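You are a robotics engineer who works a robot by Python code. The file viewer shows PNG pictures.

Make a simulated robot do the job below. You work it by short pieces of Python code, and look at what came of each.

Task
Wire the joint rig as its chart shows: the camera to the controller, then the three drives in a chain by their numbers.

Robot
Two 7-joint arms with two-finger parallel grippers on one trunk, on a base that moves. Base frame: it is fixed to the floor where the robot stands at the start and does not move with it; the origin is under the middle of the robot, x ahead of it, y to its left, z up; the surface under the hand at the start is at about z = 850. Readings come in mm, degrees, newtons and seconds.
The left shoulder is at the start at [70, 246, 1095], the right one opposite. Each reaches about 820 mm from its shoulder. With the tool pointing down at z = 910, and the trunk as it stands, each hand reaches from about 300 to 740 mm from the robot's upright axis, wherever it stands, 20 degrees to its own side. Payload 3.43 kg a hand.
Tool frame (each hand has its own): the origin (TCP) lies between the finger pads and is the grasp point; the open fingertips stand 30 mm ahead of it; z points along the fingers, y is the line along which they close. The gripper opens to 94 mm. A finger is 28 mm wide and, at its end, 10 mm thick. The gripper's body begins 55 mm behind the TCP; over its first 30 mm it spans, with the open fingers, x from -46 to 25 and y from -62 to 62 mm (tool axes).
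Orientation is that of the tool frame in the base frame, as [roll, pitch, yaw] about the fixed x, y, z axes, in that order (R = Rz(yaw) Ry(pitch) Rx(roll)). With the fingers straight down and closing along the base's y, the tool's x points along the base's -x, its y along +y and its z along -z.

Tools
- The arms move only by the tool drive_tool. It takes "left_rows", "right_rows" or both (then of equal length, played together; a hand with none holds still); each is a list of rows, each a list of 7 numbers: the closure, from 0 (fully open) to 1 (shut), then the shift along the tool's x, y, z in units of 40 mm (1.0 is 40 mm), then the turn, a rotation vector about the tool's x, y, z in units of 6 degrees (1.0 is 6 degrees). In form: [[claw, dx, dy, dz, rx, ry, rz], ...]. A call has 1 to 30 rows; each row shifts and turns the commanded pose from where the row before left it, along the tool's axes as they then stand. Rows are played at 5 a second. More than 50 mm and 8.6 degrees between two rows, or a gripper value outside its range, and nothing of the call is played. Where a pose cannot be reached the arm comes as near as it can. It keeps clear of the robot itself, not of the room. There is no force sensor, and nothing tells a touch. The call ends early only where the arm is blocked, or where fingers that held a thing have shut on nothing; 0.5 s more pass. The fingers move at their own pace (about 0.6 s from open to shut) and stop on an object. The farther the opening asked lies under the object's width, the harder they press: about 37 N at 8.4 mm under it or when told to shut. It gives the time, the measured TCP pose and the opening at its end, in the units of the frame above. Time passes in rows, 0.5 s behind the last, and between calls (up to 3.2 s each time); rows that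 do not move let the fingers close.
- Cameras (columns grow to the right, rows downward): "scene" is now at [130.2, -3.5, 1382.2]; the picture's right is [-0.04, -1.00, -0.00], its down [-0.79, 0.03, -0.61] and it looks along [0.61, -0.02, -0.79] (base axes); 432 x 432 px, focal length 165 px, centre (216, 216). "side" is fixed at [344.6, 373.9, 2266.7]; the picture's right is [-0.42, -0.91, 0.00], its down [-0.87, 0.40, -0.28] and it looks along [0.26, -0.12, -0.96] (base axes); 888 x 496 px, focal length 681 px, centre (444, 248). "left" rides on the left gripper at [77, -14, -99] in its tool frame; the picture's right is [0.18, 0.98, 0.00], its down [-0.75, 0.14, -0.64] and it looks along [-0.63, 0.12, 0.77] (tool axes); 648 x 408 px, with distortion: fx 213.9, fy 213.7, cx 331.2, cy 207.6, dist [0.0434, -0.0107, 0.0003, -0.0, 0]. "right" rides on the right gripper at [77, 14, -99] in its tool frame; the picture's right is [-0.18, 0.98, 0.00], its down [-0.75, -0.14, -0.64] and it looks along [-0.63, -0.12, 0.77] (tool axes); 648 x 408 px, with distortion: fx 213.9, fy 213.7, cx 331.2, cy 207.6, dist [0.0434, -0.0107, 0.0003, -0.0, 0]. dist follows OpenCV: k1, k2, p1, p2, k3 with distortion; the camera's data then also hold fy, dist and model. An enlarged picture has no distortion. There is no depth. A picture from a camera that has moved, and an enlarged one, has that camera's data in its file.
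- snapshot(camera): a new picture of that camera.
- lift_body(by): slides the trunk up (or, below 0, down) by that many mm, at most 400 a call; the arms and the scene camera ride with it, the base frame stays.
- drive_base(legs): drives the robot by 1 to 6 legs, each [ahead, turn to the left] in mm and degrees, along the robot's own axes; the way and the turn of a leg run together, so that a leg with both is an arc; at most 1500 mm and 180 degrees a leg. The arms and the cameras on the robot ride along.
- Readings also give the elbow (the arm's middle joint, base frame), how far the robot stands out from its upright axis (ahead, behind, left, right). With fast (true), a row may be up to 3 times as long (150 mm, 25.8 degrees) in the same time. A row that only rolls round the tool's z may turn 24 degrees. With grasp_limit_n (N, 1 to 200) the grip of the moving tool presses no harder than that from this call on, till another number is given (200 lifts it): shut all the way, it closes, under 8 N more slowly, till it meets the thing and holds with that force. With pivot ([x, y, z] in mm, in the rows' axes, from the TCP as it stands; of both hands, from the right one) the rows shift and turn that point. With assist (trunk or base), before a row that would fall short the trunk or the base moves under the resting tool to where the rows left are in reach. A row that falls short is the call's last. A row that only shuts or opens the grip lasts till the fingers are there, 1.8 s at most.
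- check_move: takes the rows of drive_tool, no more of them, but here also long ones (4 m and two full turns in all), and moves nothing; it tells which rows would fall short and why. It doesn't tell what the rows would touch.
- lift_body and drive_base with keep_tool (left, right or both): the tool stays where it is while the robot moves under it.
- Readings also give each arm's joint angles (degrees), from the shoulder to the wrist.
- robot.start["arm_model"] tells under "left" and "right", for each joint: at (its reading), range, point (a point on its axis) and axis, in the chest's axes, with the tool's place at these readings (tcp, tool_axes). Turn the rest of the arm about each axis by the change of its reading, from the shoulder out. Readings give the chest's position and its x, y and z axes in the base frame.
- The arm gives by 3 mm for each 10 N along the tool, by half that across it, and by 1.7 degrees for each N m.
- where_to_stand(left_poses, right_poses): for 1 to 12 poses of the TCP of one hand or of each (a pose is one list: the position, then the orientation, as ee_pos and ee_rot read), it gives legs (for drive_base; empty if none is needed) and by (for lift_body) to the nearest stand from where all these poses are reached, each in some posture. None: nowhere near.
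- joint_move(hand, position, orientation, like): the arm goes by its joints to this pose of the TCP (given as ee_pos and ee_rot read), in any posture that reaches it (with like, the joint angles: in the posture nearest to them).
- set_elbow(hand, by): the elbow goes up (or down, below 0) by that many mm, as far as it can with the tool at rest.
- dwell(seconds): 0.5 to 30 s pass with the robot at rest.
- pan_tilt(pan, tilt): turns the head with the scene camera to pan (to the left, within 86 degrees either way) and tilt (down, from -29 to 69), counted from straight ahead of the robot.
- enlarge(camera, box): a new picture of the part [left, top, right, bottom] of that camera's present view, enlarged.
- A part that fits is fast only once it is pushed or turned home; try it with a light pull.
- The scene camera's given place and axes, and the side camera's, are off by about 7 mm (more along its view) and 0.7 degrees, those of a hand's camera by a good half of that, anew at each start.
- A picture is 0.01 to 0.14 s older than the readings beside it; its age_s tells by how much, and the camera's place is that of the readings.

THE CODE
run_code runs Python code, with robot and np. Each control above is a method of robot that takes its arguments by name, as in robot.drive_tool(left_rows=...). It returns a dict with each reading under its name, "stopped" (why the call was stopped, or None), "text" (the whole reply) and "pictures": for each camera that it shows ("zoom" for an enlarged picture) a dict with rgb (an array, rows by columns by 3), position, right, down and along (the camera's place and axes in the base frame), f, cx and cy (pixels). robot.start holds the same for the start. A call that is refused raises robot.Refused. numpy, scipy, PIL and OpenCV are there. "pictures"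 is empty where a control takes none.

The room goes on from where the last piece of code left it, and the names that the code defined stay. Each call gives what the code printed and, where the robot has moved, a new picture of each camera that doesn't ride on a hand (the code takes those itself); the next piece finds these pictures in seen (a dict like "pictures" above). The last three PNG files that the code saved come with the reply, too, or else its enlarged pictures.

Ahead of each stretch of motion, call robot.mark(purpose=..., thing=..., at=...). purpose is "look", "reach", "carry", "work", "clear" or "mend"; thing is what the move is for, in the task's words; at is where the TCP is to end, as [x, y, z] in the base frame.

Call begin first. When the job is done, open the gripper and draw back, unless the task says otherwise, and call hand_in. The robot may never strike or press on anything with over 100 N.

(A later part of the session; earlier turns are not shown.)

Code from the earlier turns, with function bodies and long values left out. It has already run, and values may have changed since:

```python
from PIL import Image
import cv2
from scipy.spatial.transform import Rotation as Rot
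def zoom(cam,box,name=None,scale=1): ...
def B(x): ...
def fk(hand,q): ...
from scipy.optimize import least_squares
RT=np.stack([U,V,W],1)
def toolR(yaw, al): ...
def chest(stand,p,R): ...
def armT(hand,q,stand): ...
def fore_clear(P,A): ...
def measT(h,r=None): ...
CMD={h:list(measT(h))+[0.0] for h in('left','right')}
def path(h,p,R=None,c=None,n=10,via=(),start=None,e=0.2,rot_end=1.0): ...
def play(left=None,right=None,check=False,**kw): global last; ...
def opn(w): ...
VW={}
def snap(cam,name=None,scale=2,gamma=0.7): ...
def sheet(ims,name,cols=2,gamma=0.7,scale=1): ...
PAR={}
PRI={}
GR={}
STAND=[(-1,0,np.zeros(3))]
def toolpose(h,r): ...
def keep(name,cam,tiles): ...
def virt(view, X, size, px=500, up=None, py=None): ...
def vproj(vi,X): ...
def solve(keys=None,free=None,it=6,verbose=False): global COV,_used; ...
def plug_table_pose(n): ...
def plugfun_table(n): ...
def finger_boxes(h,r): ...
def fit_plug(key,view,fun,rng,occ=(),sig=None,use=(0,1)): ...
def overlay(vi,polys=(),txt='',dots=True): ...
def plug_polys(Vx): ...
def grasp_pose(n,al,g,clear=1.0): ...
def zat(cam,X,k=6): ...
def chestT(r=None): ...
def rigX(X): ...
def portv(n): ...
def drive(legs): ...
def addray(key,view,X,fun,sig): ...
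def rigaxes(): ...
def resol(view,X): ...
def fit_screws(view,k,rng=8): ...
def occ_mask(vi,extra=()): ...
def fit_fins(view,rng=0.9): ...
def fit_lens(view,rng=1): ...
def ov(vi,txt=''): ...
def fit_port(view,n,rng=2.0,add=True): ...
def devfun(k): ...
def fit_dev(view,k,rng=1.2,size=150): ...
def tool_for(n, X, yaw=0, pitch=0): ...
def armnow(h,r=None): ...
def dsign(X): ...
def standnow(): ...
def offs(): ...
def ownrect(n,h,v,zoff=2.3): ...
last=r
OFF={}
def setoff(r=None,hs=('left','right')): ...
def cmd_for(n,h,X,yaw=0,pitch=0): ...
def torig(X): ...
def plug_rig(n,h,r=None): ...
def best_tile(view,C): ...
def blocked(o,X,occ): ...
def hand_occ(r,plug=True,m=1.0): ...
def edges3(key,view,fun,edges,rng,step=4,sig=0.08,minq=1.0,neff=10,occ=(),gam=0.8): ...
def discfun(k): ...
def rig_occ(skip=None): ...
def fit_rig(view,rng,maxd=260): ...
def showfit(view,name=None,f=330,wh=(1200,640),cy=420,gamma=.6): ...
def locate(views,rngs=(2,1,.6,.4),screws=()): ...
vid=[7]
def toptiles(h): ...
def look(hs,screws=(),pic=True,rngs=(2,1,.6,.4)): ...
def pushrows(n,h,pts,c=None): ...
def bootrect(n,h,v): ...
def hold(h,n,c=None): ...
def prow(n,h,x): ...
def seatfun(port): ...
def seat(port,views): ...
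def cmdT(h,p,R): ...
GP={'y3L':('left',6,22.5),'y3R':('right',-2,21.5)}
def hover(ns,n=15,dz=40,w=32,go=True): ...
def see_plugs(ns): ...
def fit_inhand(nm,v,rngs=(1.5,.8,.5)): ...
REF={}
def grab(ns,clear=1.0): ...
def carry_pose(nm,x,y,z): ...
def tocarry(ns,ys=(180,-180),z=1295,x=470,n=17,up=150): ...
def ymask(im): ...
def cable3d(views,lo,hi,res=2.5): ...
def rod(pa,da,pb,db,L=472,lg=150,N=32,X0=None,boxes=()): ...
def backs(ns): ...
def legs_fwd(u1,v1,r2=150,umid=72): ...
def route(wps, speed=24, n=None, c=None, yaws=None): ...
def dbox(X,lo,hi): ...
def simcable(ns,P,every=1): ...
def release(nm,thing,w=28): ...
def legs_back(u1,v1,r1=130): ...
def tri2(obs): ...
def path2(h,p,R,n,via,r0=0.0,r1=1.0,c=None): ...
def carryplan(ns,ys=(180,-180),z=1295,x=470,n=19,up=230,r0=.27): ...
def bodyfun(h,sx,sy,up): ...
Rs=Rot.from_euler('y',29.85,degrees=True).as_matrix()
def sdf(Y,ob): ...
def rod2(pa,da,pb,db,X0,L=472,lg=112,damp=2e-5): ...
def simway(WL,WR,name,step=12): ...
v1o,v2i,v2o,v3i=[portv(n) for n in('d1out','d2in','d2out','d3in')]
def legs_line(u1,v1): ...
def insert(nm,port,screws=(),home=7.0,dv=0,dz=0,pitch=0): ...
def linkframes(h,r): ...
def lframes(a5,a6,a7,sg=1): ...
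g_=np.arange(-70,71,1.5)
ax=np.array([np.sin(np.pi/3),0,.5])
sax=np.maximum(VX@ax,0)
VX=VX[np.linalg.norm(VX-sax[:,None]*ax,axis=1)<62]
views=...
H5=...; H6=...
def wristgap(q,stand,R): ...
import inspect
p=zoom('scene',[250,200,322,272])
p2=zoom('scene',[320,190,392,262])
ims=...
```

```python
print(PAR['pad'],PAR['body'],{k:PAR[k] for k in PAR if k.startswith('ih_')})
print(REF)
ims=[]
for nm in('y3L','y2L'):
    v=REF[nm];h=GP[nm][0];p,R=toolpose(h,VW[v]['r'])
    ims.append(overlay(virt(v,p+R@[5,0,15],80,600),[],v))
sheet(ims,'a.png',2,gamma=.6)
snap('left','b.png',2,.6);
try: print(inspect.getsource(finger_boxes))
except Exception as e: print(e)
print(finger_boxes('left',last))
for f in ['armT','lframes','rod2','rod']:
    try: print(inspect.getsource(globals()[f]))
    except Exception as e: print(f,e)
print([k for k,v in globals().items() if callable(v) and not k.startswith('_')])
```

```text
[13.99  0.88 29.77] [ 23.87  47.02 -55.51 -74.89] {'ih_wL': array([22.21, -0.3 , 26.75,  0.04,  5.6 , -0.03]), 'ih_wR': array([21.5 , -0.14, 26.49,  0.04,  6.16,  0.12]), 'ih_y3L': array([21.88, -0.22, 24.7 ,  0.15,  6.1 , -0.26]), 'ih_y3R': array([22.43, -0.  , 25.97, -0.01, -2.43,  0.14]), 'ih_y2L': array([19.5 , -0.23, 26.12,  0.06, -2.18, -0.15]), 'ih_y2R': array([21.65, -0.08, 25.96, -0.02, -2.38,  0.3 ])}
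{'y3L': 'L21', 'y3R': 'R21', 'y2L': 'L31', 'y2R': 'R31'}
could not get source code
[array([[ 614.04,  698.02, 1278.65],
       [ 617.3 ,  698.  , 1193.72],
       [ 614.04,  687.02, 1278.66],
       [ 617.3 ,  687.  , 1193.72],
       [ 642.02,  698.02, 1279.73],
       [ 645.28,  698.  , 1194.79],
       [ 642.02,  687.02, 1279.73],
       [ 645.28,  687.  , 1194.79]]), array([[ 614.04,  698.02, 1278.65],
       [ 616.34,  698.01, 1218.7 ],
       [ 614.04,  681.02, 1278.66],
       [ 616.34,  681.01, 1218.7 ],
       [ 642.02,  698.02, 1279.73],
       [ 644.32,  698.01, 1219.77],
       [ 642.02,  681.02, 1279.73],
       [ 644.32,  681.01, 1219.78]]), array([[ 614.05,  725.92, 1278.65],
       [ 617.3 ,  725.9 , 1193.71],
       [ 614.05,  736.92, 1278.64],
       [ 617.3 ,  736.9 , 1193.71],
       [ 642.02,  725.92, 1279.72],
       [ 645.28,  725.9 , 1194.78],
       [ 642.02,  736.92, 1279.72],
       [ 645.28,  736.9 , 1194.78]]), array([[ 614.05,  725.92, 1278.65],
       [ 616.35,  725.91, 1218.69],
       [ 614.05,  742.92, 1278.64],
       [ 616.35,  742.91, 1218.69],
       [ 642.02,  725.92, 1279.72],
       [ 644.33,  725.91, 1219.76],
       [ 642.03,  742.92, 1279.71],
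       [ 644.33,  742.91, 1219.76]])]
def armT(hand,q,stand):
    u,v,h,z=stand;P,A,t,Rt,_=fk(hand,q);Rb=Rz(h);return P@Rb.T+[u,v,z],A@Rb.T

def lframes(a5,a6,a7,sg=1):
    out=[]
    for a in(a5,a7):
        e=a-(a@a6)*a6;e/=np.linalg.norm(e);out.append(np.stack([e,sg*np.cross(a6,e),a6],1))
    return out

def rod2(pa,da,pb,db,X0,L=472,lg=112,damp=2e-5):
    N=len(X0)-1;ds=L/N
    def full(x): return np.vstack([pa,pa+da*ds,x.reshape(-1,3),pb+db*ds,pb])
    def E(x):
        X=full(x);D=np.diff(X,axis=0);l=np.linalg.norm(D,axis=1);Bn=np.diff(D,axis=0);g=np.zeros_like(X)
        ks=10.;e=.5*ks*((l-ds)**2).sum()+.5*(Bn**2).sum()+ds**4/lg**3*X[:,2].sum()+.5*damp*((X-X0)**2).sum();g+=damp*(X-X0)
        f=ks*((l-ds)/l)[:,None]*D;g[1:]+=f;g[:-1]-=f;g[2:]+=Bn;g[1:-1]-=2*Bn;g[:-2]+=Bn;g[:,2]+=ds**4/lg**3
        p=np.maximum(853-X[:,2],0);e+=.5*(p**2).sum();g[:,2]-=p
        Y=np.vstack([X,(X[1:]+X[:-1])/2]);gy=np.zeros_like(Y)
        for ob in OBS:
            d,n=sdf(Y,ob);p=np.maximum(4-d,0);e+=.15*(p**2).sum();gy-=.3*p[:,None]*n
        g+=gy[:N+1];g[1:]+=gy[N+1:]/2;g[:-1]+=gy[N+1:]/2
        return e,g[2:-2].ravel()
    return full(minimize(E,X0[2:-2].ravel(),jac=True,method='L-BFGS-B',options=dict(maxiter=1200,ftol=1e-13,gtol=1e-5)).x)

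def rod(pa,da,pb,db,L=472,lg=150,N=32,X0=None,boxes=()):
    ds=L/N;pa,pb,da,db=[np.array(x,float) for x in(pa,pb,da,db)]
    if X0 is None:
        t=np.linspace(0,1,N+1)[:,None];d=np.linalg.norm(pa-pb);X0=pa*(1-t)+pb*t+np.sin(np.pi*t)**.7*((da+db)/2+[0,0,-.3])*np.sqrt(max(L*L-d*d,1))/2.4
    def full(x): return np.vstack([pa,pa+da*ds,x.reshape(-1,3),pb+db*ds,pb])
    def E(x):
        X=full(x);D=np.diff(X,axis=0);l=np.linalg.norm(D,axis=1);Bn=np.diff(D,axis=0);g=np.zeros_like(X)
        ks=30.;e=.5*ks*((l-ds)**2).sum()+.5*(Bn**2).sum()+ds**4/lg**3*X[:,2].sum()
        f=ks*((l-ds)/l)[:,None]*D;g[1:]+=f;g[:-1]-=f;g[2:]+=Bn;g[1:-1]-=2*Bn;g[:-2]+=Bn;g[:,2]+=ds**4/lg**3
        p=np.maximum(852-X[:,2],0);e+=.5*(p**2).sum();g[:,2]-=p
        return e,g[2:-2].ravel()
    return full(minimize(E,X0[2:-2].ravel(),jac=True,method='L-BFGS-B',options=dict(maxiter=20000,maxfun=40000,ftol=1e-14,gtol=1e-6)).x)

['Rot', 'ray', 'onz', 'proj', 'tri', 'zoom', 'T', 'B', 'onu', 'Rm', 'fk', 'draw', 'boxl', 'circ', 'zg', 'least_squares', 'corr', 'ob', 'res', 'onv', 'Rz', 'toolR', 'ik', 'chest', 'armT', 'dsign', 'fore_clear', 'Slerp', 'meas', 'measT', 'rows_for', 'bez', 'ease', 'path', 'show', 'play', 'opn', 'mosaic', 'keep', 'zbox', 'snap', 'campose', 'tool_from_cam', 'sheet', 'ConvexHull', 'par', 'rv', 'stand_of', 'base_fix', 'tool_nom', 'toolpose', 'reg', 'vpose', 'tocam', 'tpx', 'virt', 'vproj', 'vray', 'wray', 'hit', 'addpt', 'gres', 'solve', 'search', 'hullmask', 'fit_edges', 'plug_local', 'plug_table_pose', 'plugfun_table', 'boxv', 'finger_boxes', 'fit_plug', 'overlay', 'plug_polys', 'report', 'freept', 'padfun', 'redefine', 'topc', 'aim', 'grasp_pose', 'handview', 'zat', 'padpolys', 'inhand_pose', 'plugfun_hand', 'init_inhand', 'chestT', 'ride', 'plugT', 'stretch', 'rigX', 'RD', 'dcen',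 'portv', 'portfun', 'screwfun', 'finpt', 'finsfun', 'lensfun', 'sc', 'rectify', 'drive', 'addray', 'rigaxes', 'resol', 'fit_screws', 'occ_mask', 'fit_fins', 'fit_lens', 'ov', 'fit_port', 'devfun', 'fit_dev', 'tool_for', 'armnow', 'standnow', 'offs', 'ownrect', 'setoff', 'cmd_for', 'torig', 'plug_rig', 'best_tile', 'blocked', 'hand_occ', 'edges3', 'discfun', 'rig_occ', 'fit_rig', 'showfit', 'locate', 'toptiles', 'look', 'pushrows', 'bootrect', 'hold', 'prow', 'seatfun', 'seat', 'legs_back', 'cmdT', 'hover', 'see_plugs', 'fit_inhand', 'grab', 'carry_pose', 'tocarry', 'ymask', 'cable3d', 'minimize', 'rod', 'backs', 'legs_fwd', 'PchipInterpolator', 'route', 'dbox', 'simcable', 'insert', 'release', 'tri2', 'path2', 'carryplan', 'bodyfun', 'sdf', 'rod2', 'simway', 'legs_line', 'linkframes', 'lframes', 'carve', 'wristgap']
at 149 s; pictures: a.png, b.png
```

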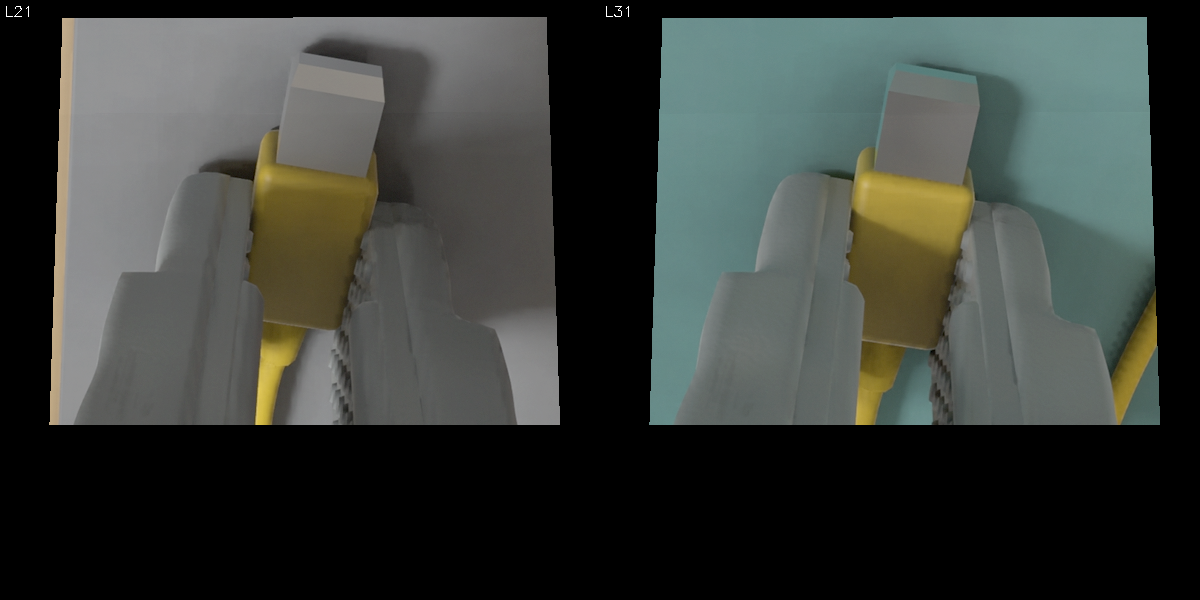

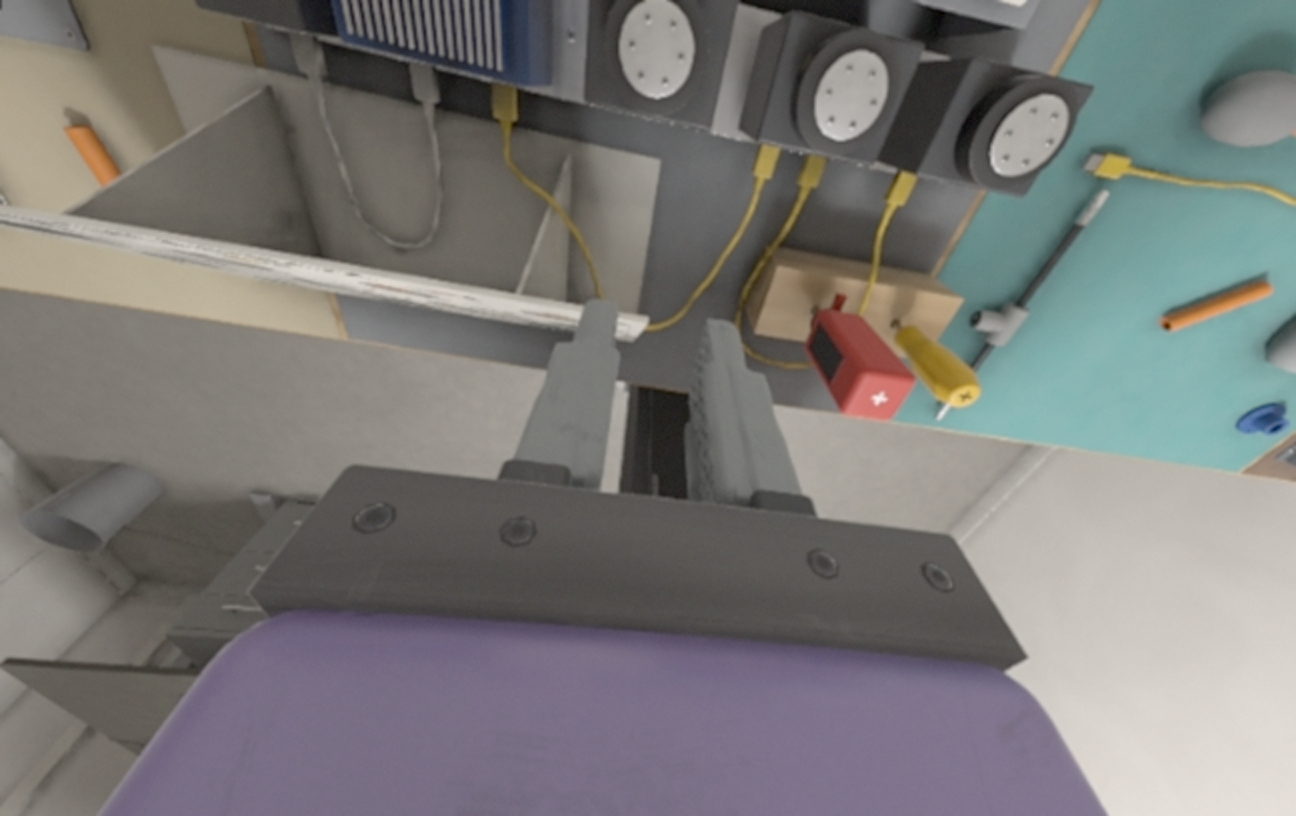

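```python
print(STAND)
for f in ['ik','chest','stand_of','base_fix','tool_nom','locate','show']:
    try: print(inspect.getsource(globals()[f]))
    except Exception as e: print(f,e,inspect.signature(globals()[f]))
for v in('L31','R31','L21'):
    r=VW[v]['r'];print(v,chestT(r)[0],r['left_joint angles'],r['right_joint angles'],toolpose(VW[v]['cam'],r)[0])
GP['y1R']=('right',-2,21.5);GP['y1L']=('left',6.2,32.3)
def pose6(p,R): return [*B(p).tolist(),*Rot.from_matrix(RT@R).as_euler('xyz',degrees=True).tolist()]
a=grasp_pose('y1L',6.2,32.3);b=grasp_pose('y1R',-2,21.5);print(a,b)
print(legs_line(175,25))
print({k:PAR[k] for k in PAR if k.startswith('base')})
```

```text
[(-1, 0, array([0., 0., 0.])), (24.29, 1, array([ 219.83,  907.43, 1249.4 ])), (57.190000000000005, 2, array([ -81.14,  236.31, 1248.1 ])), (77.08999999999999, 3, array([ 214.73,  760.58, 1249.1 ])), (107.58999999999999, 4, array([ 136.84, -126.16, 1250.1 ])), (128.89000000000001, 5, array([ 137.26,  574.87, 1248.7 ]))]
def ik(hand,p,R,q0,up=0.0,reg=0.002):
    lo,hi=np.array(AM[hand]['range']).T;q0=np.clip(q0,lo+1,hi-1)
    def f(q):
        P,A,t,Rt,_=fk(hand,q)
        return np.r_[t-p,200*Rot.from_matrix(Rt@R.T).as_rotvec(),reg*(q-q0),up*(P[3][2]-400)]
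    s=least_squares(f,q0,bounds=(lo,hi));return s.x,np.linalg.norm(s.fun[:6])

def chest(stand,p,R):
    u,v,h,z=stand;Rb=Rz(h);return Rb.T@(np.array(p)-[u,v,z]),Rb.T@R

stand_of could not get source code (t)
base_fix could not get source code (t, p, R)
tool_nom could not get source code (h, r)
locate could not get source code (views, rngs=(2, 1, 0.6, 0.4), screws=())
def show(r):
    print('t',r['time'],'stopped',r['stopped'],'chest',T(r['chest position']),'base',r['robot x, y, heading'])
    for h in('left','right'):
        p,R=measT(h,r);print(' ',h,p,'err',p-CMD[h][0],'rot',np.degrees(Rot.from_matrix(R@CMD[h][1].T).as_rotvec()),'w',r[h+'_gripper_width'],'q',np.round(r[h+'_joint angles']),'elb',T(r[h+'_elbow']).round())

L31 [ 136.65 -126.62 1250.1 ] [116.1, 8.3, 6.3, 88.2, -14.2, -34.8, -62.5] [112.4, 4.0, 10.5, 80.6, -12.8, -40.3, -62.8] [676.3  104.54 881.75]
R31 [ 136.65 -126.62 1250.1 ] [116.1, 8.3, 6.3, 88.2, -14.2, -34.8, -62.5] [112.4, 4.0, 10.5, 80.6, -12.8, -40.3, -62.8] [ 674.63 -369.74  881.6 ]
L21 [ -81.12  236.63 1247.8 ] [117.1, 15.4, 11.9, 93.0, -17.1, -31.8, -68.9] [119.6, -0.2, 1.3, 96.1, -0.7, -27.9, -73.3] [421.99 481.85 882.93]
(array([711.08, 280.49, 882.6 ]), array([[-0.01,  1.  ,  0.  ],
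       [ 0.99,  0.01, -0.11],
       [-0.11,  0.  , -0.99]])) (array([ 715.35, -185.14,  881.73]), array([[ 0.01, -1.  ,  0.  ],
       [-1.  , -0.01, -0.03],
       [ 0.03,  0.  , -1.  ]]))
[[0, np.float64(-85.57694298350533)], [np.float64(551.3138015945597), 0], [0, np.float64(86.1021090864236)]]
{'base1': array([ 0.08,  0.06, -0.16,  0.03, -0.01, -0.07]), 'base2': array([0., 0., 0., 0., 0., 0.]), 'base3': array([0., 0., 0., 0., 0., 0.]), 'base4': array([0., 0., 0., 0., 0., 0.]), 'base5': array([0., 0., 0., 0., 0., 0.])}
at 149 s; pictures: none, as the robot has not moved
```

```python
robot.mark(purpose='reach',thing='last yellow lead',at=B(grasp_pose('y1R',-2,21.5)[0]).tolist())
drive(legs_line(160,25));print(standnow())
vid[0]+=1
keep('C40','scene',[zoom('scene',[0,0,432,432])]+zat('scene',[[710,295,856],[715,-195,856]]))
keep('S40','side',[zoom('side',[0,0,888,496])]+zat('side',[[710,295,856],[715,-195,856]]))
ims=[]
for v in('C40','S40'):
    for n in('y1L','y1R'):
        ims.append(overlay(virt(v,plug_table_pose(n)[0],120,450,up=[1,0,0]),plug_polys(plugfun_table(n)(v)),n+v))
sheet(ims,'a.png',2)
```

```text
t 158.2 stopped stopped in leg 2: the robot was blocked (the scanner: something stands in the base's way); the commanded pose is now the measured one chest [ 144.75  394.5  1249.4 ] base [240.0, 346.4, -102.4]
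  left [ 305.43  -89.9  1225.  ] err [-2.46  4.48 -1.61] rot [-0.11  0.18 -0.57] w 27.9 q [ 152.   22.   38.   98.  -11.  -86. -115.] elb [ 489.  188. 1484.]
  right [  -5.06 -100.26 1219.9 ] err [ 0.58  2.87 -0.92] rot [ 0.13 -0.18 -0.67] w 27.9 q [ 154.   25.   34.  100.  -13.  -84. -118.] elb [-200.  173. 1483.]
heading -87.68300902800272 [-829.0, 11.0]
time: 158.2
left_ee_pos: [273.2, -163.5, 1225.0]
left_ee_rot: [-179.9, -2.3, -101.6]
left_gripper_width: 27.9
left_joint angles: [152.5, 21.7, 37.5, 97.6, -10.9, -85.9, -114.6]
left_elbow: [520.6, 59.9, 1484.2]
right_ee_pos: [-30.0, -95.8, 1219.9]
right_ee_rot: [-179.7, -2.6, -102.0]
right_gripper_width: 27.9
right_joint angles: [154.5, 25.0, 34.2, 100.3, -12.6, -84.4, -118.4]
right_elbow: [-150.8, 217.2, 1483.0]
trunk travel left (down, up): [-829.0, 11.0]
robot x, y, heading: [240.0, 346.4, -102.4]
stands out: [590.0, 272.0, 412.0, 430.0]
chest position: [238.9, 345.7, 1249.4]
chest axes: [[-0.211, -0.9775, -0.0001], [0.9775, -0.211, 0.0], [0.0, -0.0001, 1.0]]
head pan, tilt: [-2.3, 52.1]
stopped in leg 2: the robot was blocked (the scanner: something stands in the base's way); the commanded pose is now the measured one
(np.float64(144.74936394955535), np.float64(394.49882336478413), np.float64(-87.68300902800272), np.float64(1249.4))
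at 158 s; pictures: scene, side, a.png
```

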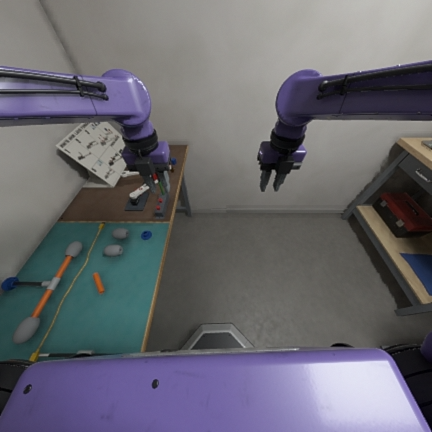

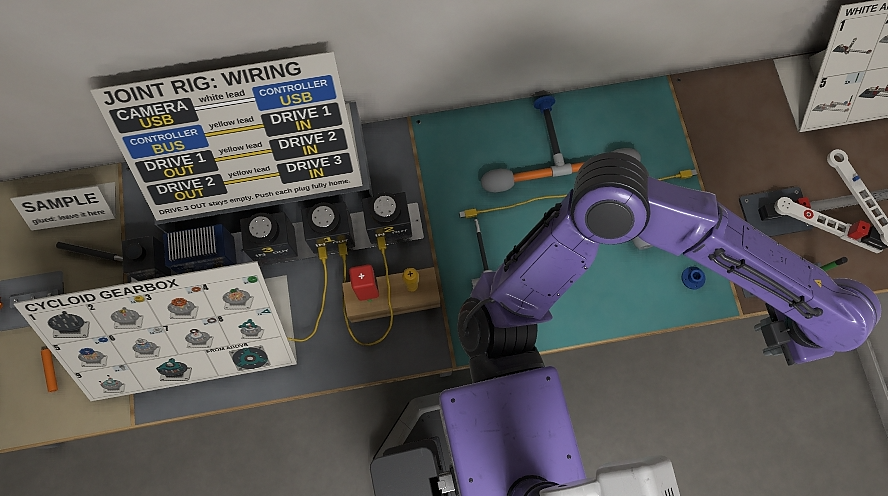

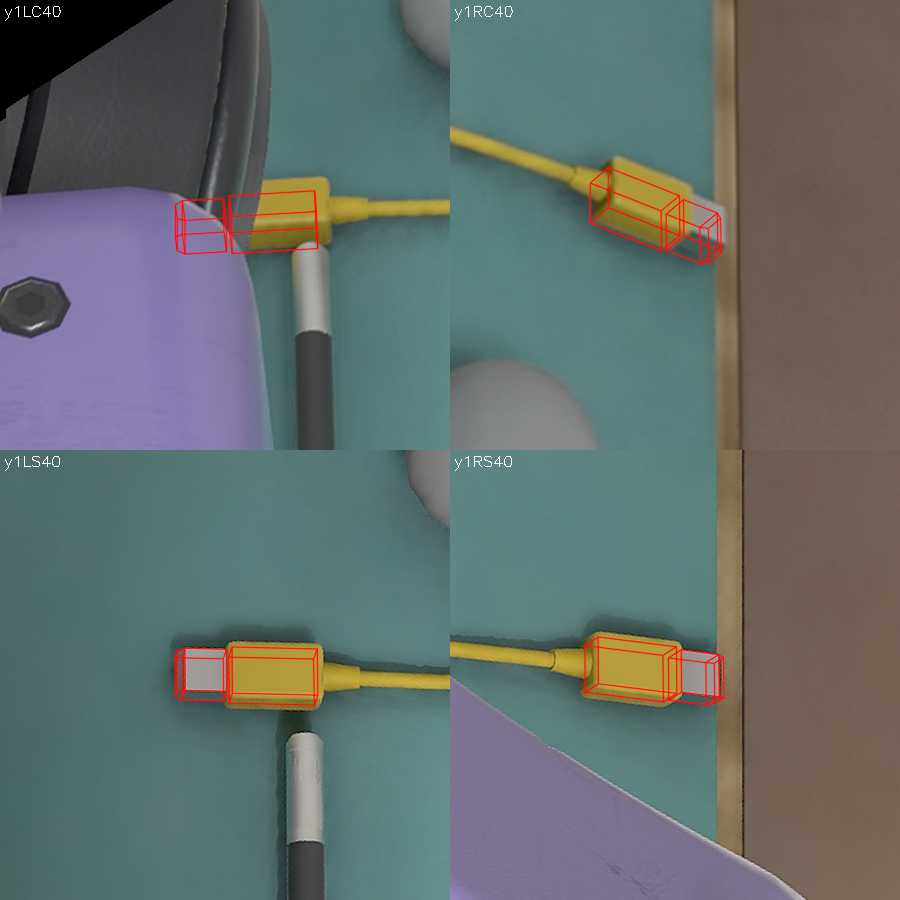

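```python
snap('left','a.png',2,.55);snap('right','b.png',2,.55);
p=zoom('side',[330,330,630,496]);sheet([p['rgb']],'c.png',1,gamma=.6)
```

```text
at 158 s; pictures: a.png, b.png, c.png
```

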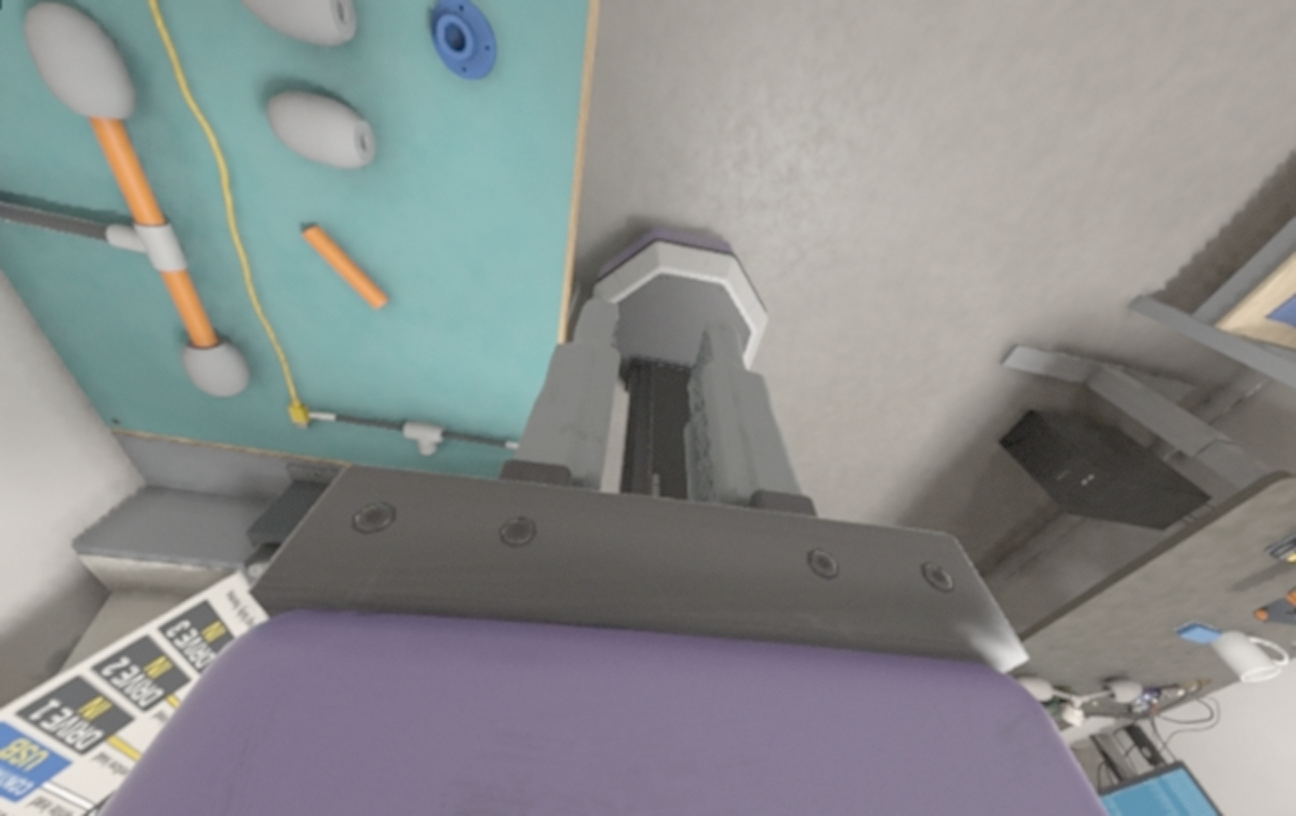

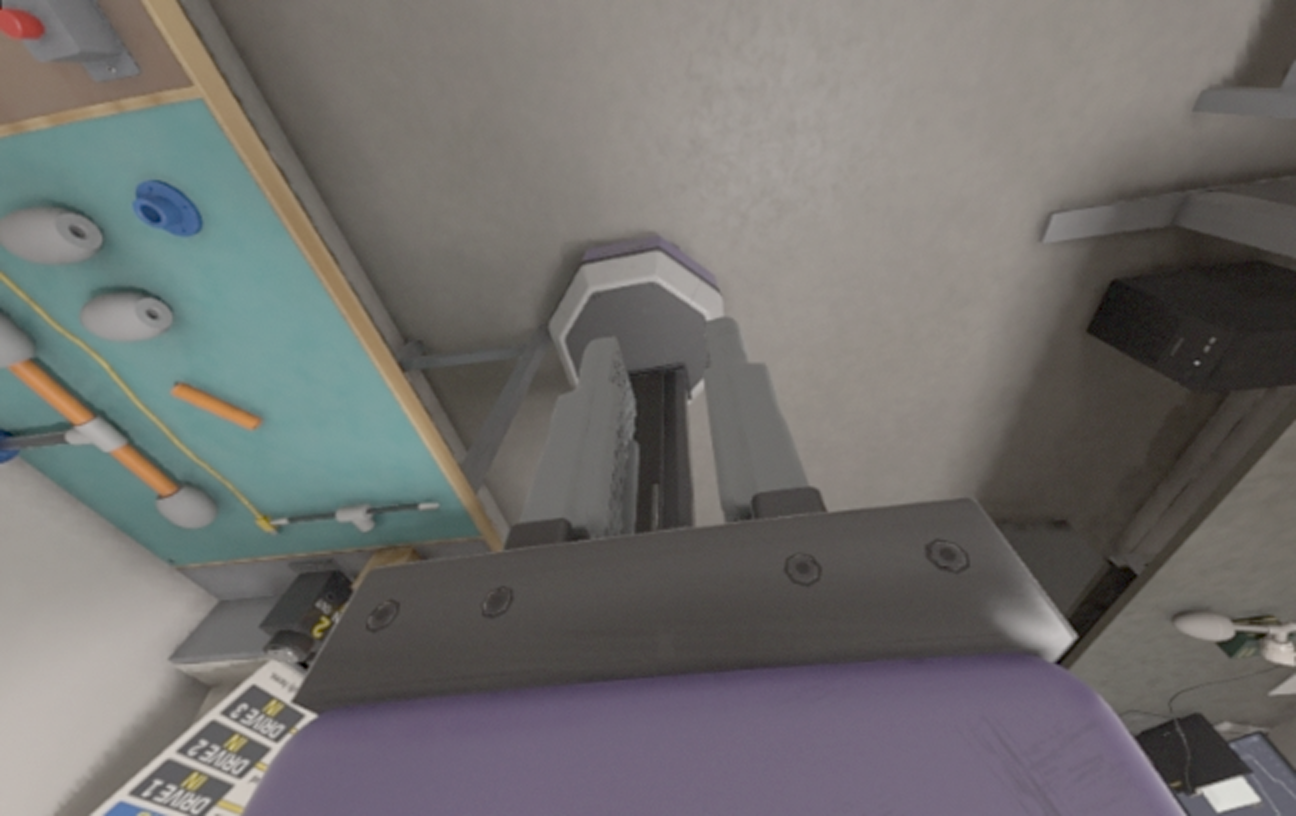

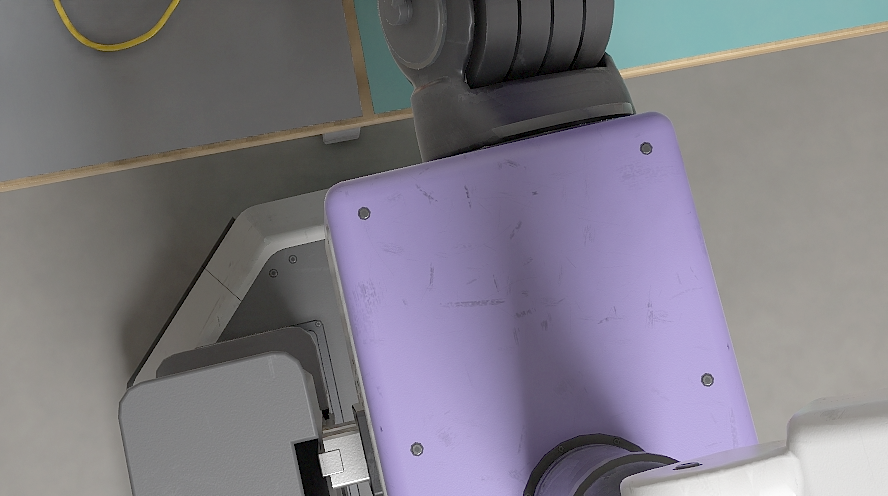

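```python
robot.mark(purpose='reach',thing='last yellow lead',at=B(grasp_pose('y1R',-2,21.5)[0]).tolist())
drive([[0,-13.3],[280,0],[80*np.radians(101),101]]);print(standnow())
vid[0]=41
keep('C41','scene',[zoom('scene',[0,0,432,432])]+zat('scene',[[710,295,856],[715,-195,856]]))
ims=[]
for v in('C41',):
    for n in('y1L','y1R'):
        ims.append(overlay(virt(v,plug_table_pose(n)[0],160,550,up=[1,0,0]),plug_polys(plugfun_table(n)(v)),n+v))
sheet(ims,'a.png',2)
```

```text
t 165.4 stopped None chest [ 174.27   21.1  1248.6 ] base [171.7, -22.2, -13.3]
  left [ 660.6   173.91 1224.7 ] err [-5.4  -1.53 -1.11] rot [-0.18 -0.1  -0.54] w 27.9 q [ 152.   22.   38.   98.  -11.  -86. -115.] elb [ 380.  367. 1482.]
  right [ 665.41 -137.5  1220.  ] err [-3.71  0.7  -0.02] rot [ 0.18  0.03 -0.75] w 27.9 q [ 154.   25.   34.  100.  -13.  -84. -118.] elb [ 387. -328. 1481.]
heading 1.2884332529254505 [-829.0, 11.0]
(np.float64(174.26732177426865), np.float64(21.098354476676782), np.float64(1.2884332529254505), np.float64(1248.6))
at 165 s; pictures: scene, side, a.png
```

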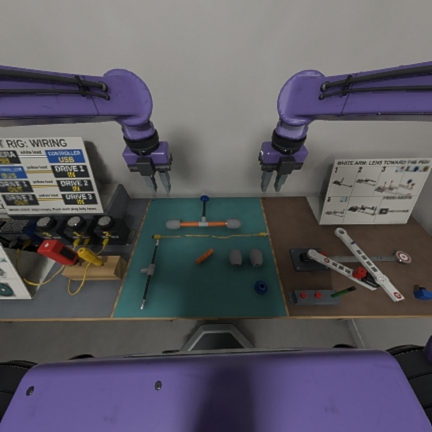

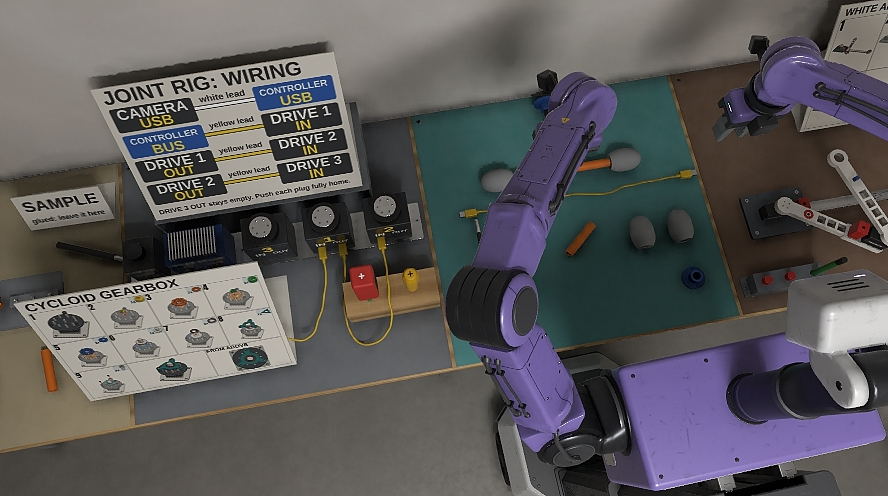

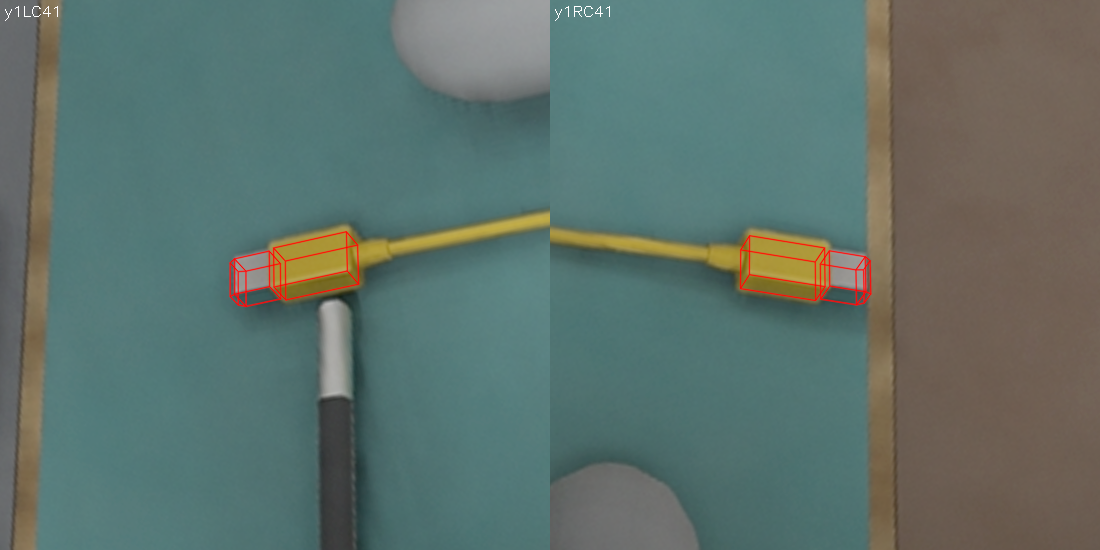

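```python
for h in('left','right'):
    p,R=measT(h,last);CMD[h]=[p,R,CMD[h][2]];OFF[h]=(np.zeros(3),np.eye(3))
P={}
for nm,d,w in(('y1L',[0,-15,45],26),('y1R',[0,0,40],32)):
    h,al,g=GP[nm];p,R=grasp_pose(nm,al,g);p,R=cmdT(h,p+d,R);P[h]=path(h,p,R,opn(w),16,via=[p+[0,0,170]],rot_end=0.9)
r=play(**P,check=True)
if 'every row' in r['text']:
    robot.mark(purpose='reach',thing='plugs of the last yellow lead',at=B(grasp_pose('y1R',-2,21.5)[0]).tolist())
    play(**P);see_plugs(['y1L','y1R']);snap('left','b.png',2,.6)
```

```text
left_rows 16 max mm 25.121238277540257 max deg 7.722542160616724
right_rows 16 max mm 24.16532358717046 max deg 7.884468747489986
every row is in reach
t 168.9 stopped None chest [ 174.53   21.68 1248.6 ] base [171.7, -22.2, -13.3]
  left [711.11 265.37 927.3 ] err [ 0.03 -0.12 -0.3 ] rot [ 0.1   0.   -0.04] w 27.9 q [120.  14.  12.  88.  -8. -41. -70.] elb [ 492.  340. 1368.]
  right [ 715.41 -183.86  919.7 ] err [ 0.06  1.28 -2.03] rot [ 0.   -0.1   0.32] w 31.6 q [121.   3.   8.  89.  -9. -40. -61.] elb [ 509. -228. 1371.]
y1L [ 0.22  0.18 -0.63 -0.   -0.02 -0.03] [0.14 0.14 0.28 0.1  0.1  0.08]
left true-cmd [ 1.1  -0.06 -0.46] [-0.07 -0.01 -0.03]
y1R [-0.77  0.34 -0.54  0.   -0.01 -0.  ] [0.12 0.13 0.29 0.1  0.1  0.08]
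right true-cmd [-0.56  3.13 -1.87] [ 0.1  -0.09  0.29]
at 169 s; pictures: scene, side, a.png, b.png
```

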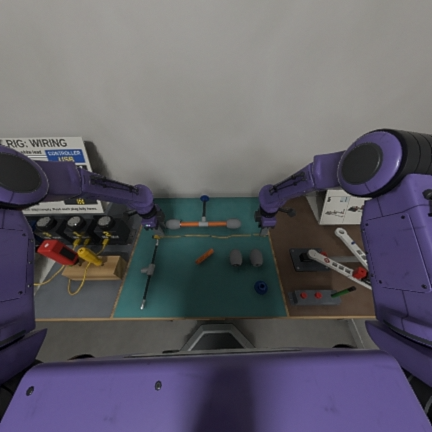

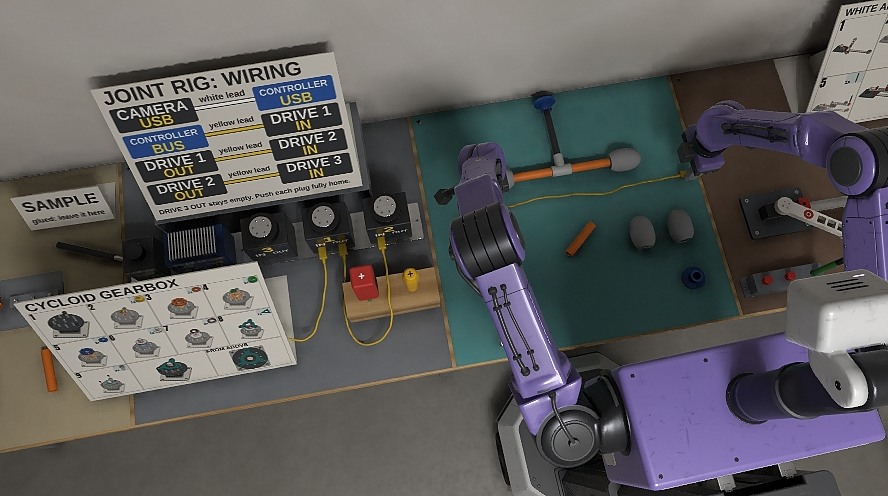

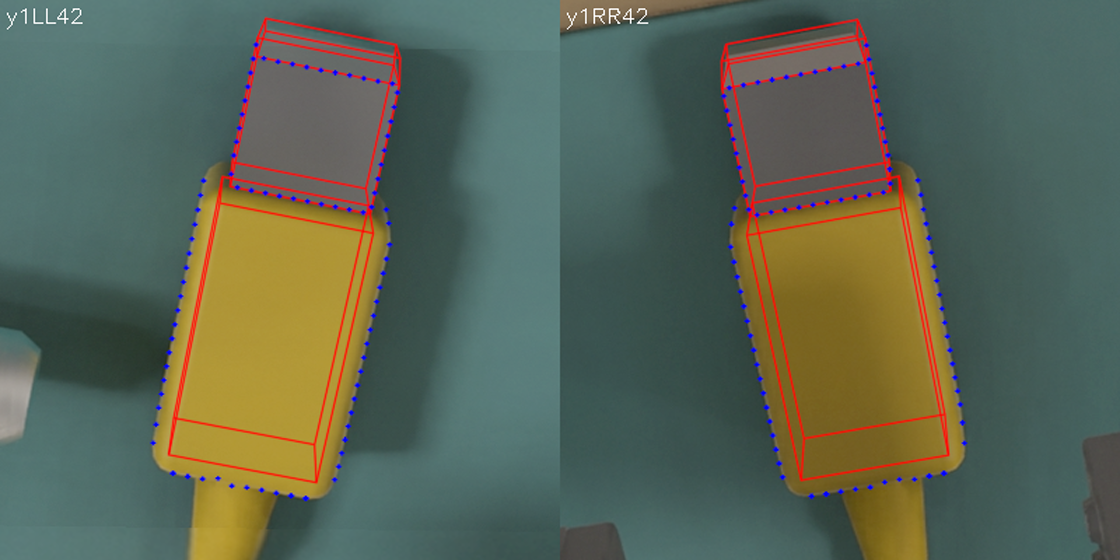

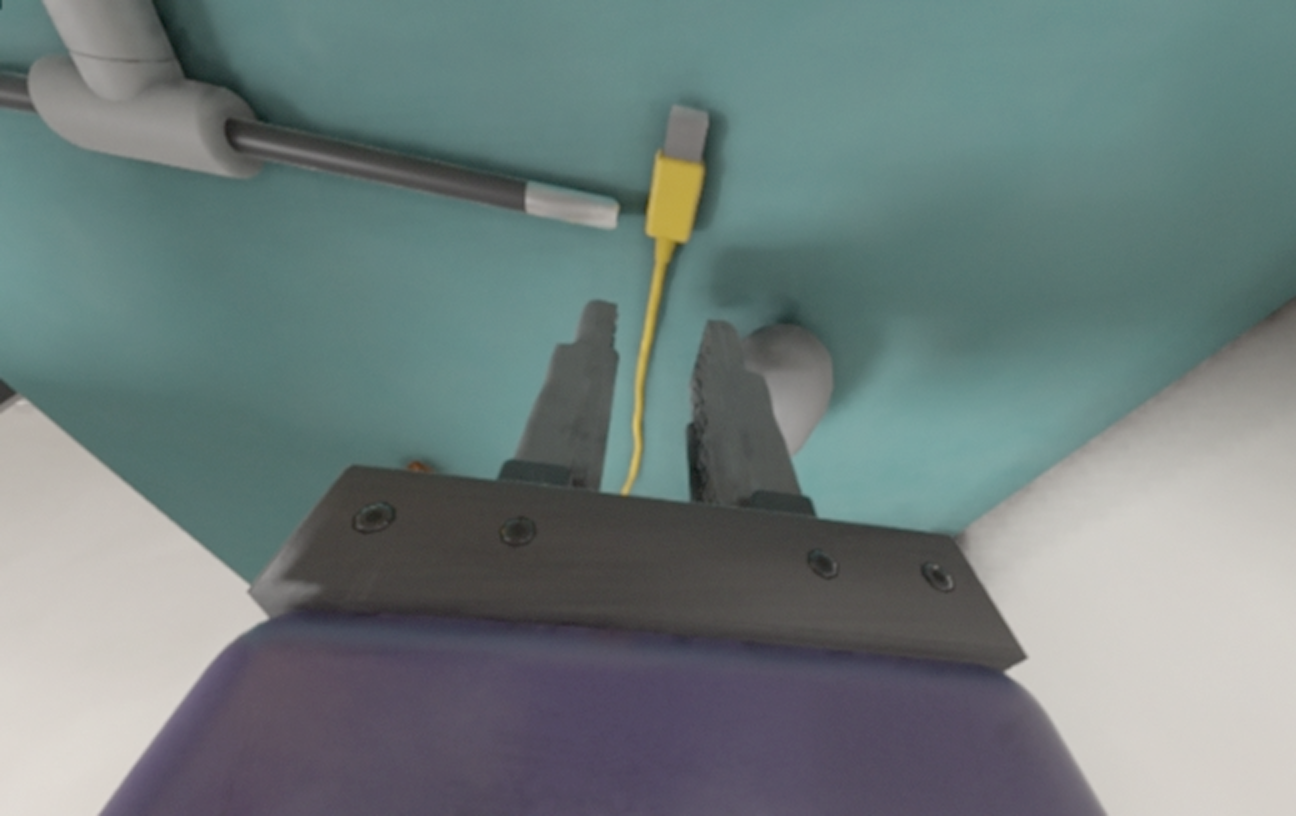

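```python
robot.mark(purpose='reach',thing='right plug of the last yellow lead',at=B(grasp_pose('y1R',-2,21.5)[0]).tolist())
grab(['y1R'],1.0)
```

```text
t 170.9 stopped None chest [ 174.55   21.59 1248.6 ] base [171.7, -22.2, -13.3]
  left [711.21 265.4  927.6 ] err [ 0.13 -0.1   0.  ] rot [ 0.1   0.   -0.04] w 27.9 q [121.  14.  12.  88.  -8. -41. -70.] elb [ 492.  340. 1368.]
  right [ 716.93 -186.56  881.6 ] err [ 1.02  1.71 -2.  ] rot [0.1  0.01 0.1 ] w 14.9 q [115.   3.   8.  85. -10. -37. -62.] elb [ 523. -229. 1346.]
by readings [20.79  0.   27.3 ] by command [21.49 -0.   26.47]
y1R in hand [20.27 -0.02 26.76 -0.08 -2.13  0.27] [0.16 0.05 0.31 0.32 0.29 0.28]
at 171 s; pictures: scene, side, a.png
```

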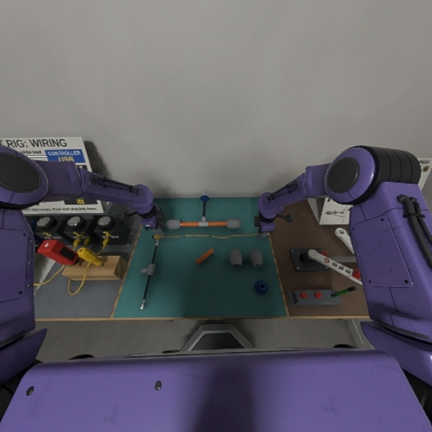

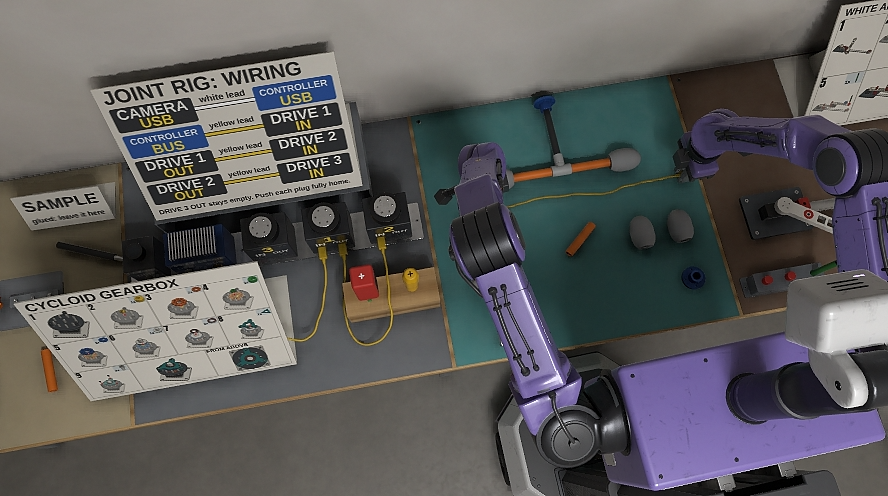

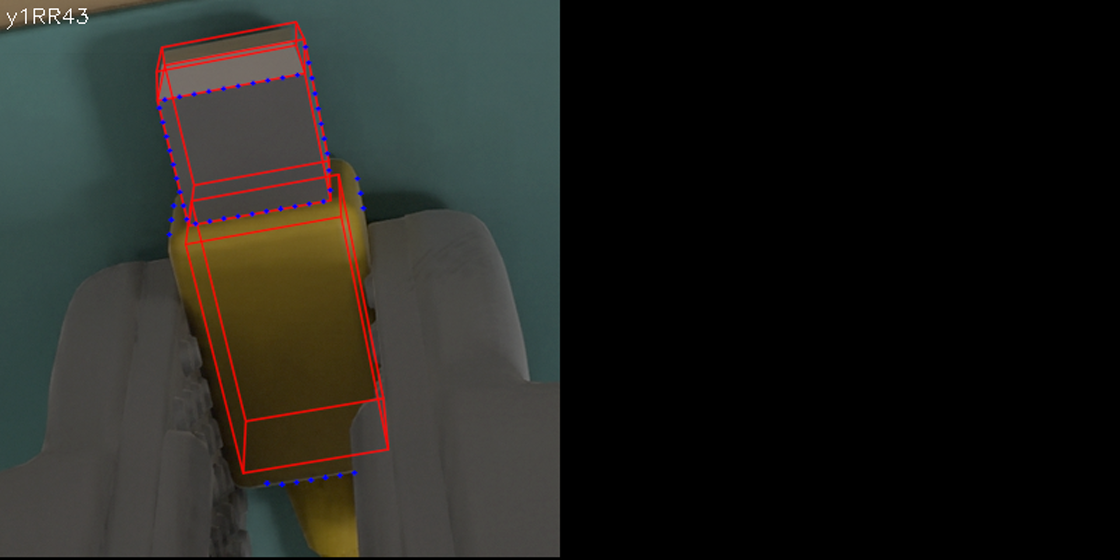

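```python
p=CMD['right'][0]+[0,-20,10]
robot.mark(purpose='carry',thing='last yellow lead, clear of the loose rod',at=B(p).tolist())
play(right=path('right',p,n=4,via=[CMD['right'][0]+[0,-2,7]]))
vid[0]+=1;v='L%d'%vid[0];keep(v,'left',toptiles('left')+zat('left',[[710,287,856]]))
sheet([overlay(virt(v,[710,285,856],110,700),plug_polys(plugfun_table('y1L')(v)),v)],'a.png',1)
print(v,PAR['pl_y1L'],PRI['pl_y1L'])
```

```text
t 172.0 stopped None chest [ 174.36   21.54 1248.6 ] base [171.7, -22.2, -13.3]
  left [711.04 265.25 927.8 ] err [-0.04 -0.24  0.2 ] rot [ 0.1   0.   -0.04] w 27.9 q [121.  14.  12.  88.  -8. -41. -70.] elb [ 492.  340. 1368.]
  right [ 714.53 -206.81  893.  ] err [-1.39  1.46 -0.6 ] rot [0.1  0.01 0.1 ] w 14.9 q [117.   6.   7.  86. -11. -37. -64.] elb [ 517. -243. 1354.]
L44 [710.8  309.9   90.54] (array([708.31, 308.65,  90.  ]), array([10., 10.,  5.]))
at 172 s; pictures: scene, side, a.png
```

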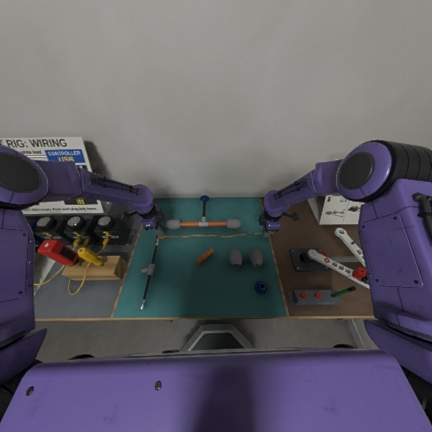

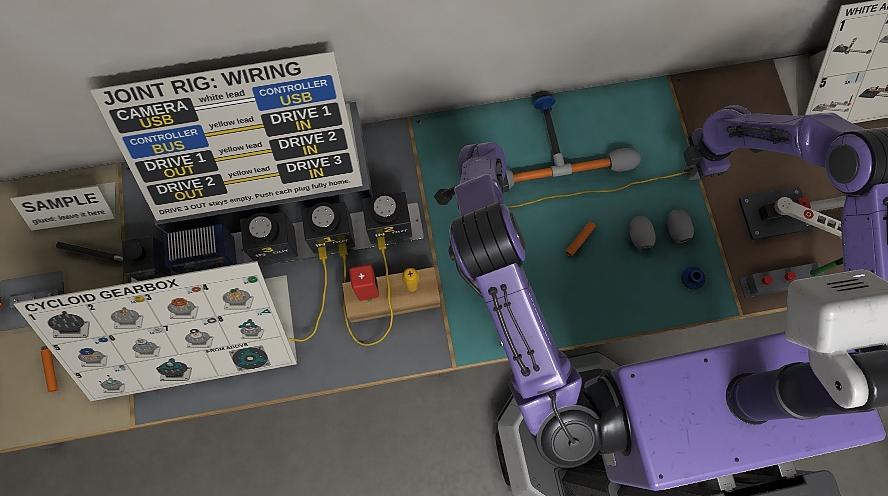

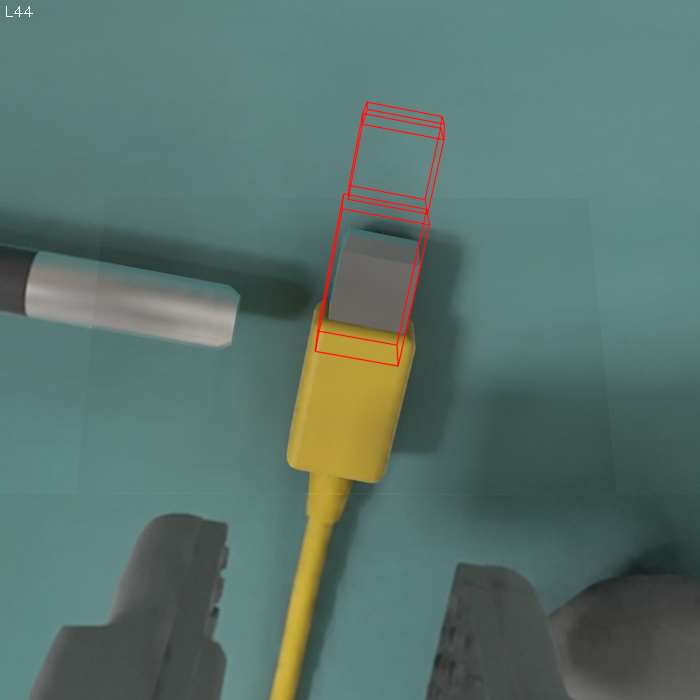

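```python
for k in [k for k in GR if k[0] in('y1L','cy1L')]: GR.pop(k)
old=PAR['pl_y1L'].copy();PAR['pl_y1L'][:]=old+[.5,-20,0];PRI['pl_y1L'][0][:]=PAR['pl_y1L']
p42,R42=toolpose('left',VW['L42']['r']);p44,R44=toolpose('left',VW['L44']['r']);print(p42,p44)
ek='e_left_%s'%VW['L44']['r']['time'];PAR[ek][:3]+=p42-p44;print(toolpose('left',VW['L44']['r'])[0])
for rng in(2.5,1.5,.8,.5):
    vi=fit_plug('y1L','L44',plugfun_table('y1L'),rng,finger_boxes('left',last),rear=True);solve(lambda k:k==('y1L','L44'),lambda p:p=='pl_y1L')
print(PAR['pl_y1L'],COV['pl_y1L'])
ims=[overlay(vi,plug_polys(vi['fun']('L44')),'L44')]
def eggpolys(u,v0,R=26,Lh=39,z=None):
    z=850.2+R if z is None else z;out=[]
    for s in(-.98,-.9,-.7,-.4,0,.4,.7,.9,.98):
        r=R*np.sqrt(1-s*s);t=np.linspace(0,2*np.pi,30);out.append(np.c_[u+r*np.cos(t),np.full(30,v0+s*Lh),z+r*np.sin(t)])
    return out
print(type(plug_polys(vi['fun']('L44'))[0]),np.shape(plug_polys(vi['fun']('L44'))[0]))
for v in('S0','C41','L44'):
    ims.append(overlay(virt(v,[760,235,876],120,400,up=[1,0,0]),eggpolys(765,222),v))
sheet(ims,'a.png',2,scale=1.3)
```

```text
[712.18 265.44 927.14] [711.89 265.12 928.22]
[712.18 265.44 927.14]
[711.66 291.65  89.73] [0.03 0.04 0.14]
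<class 'numpy.ndarray'> (5, 3)
at 172 s; pictures: a.png
```

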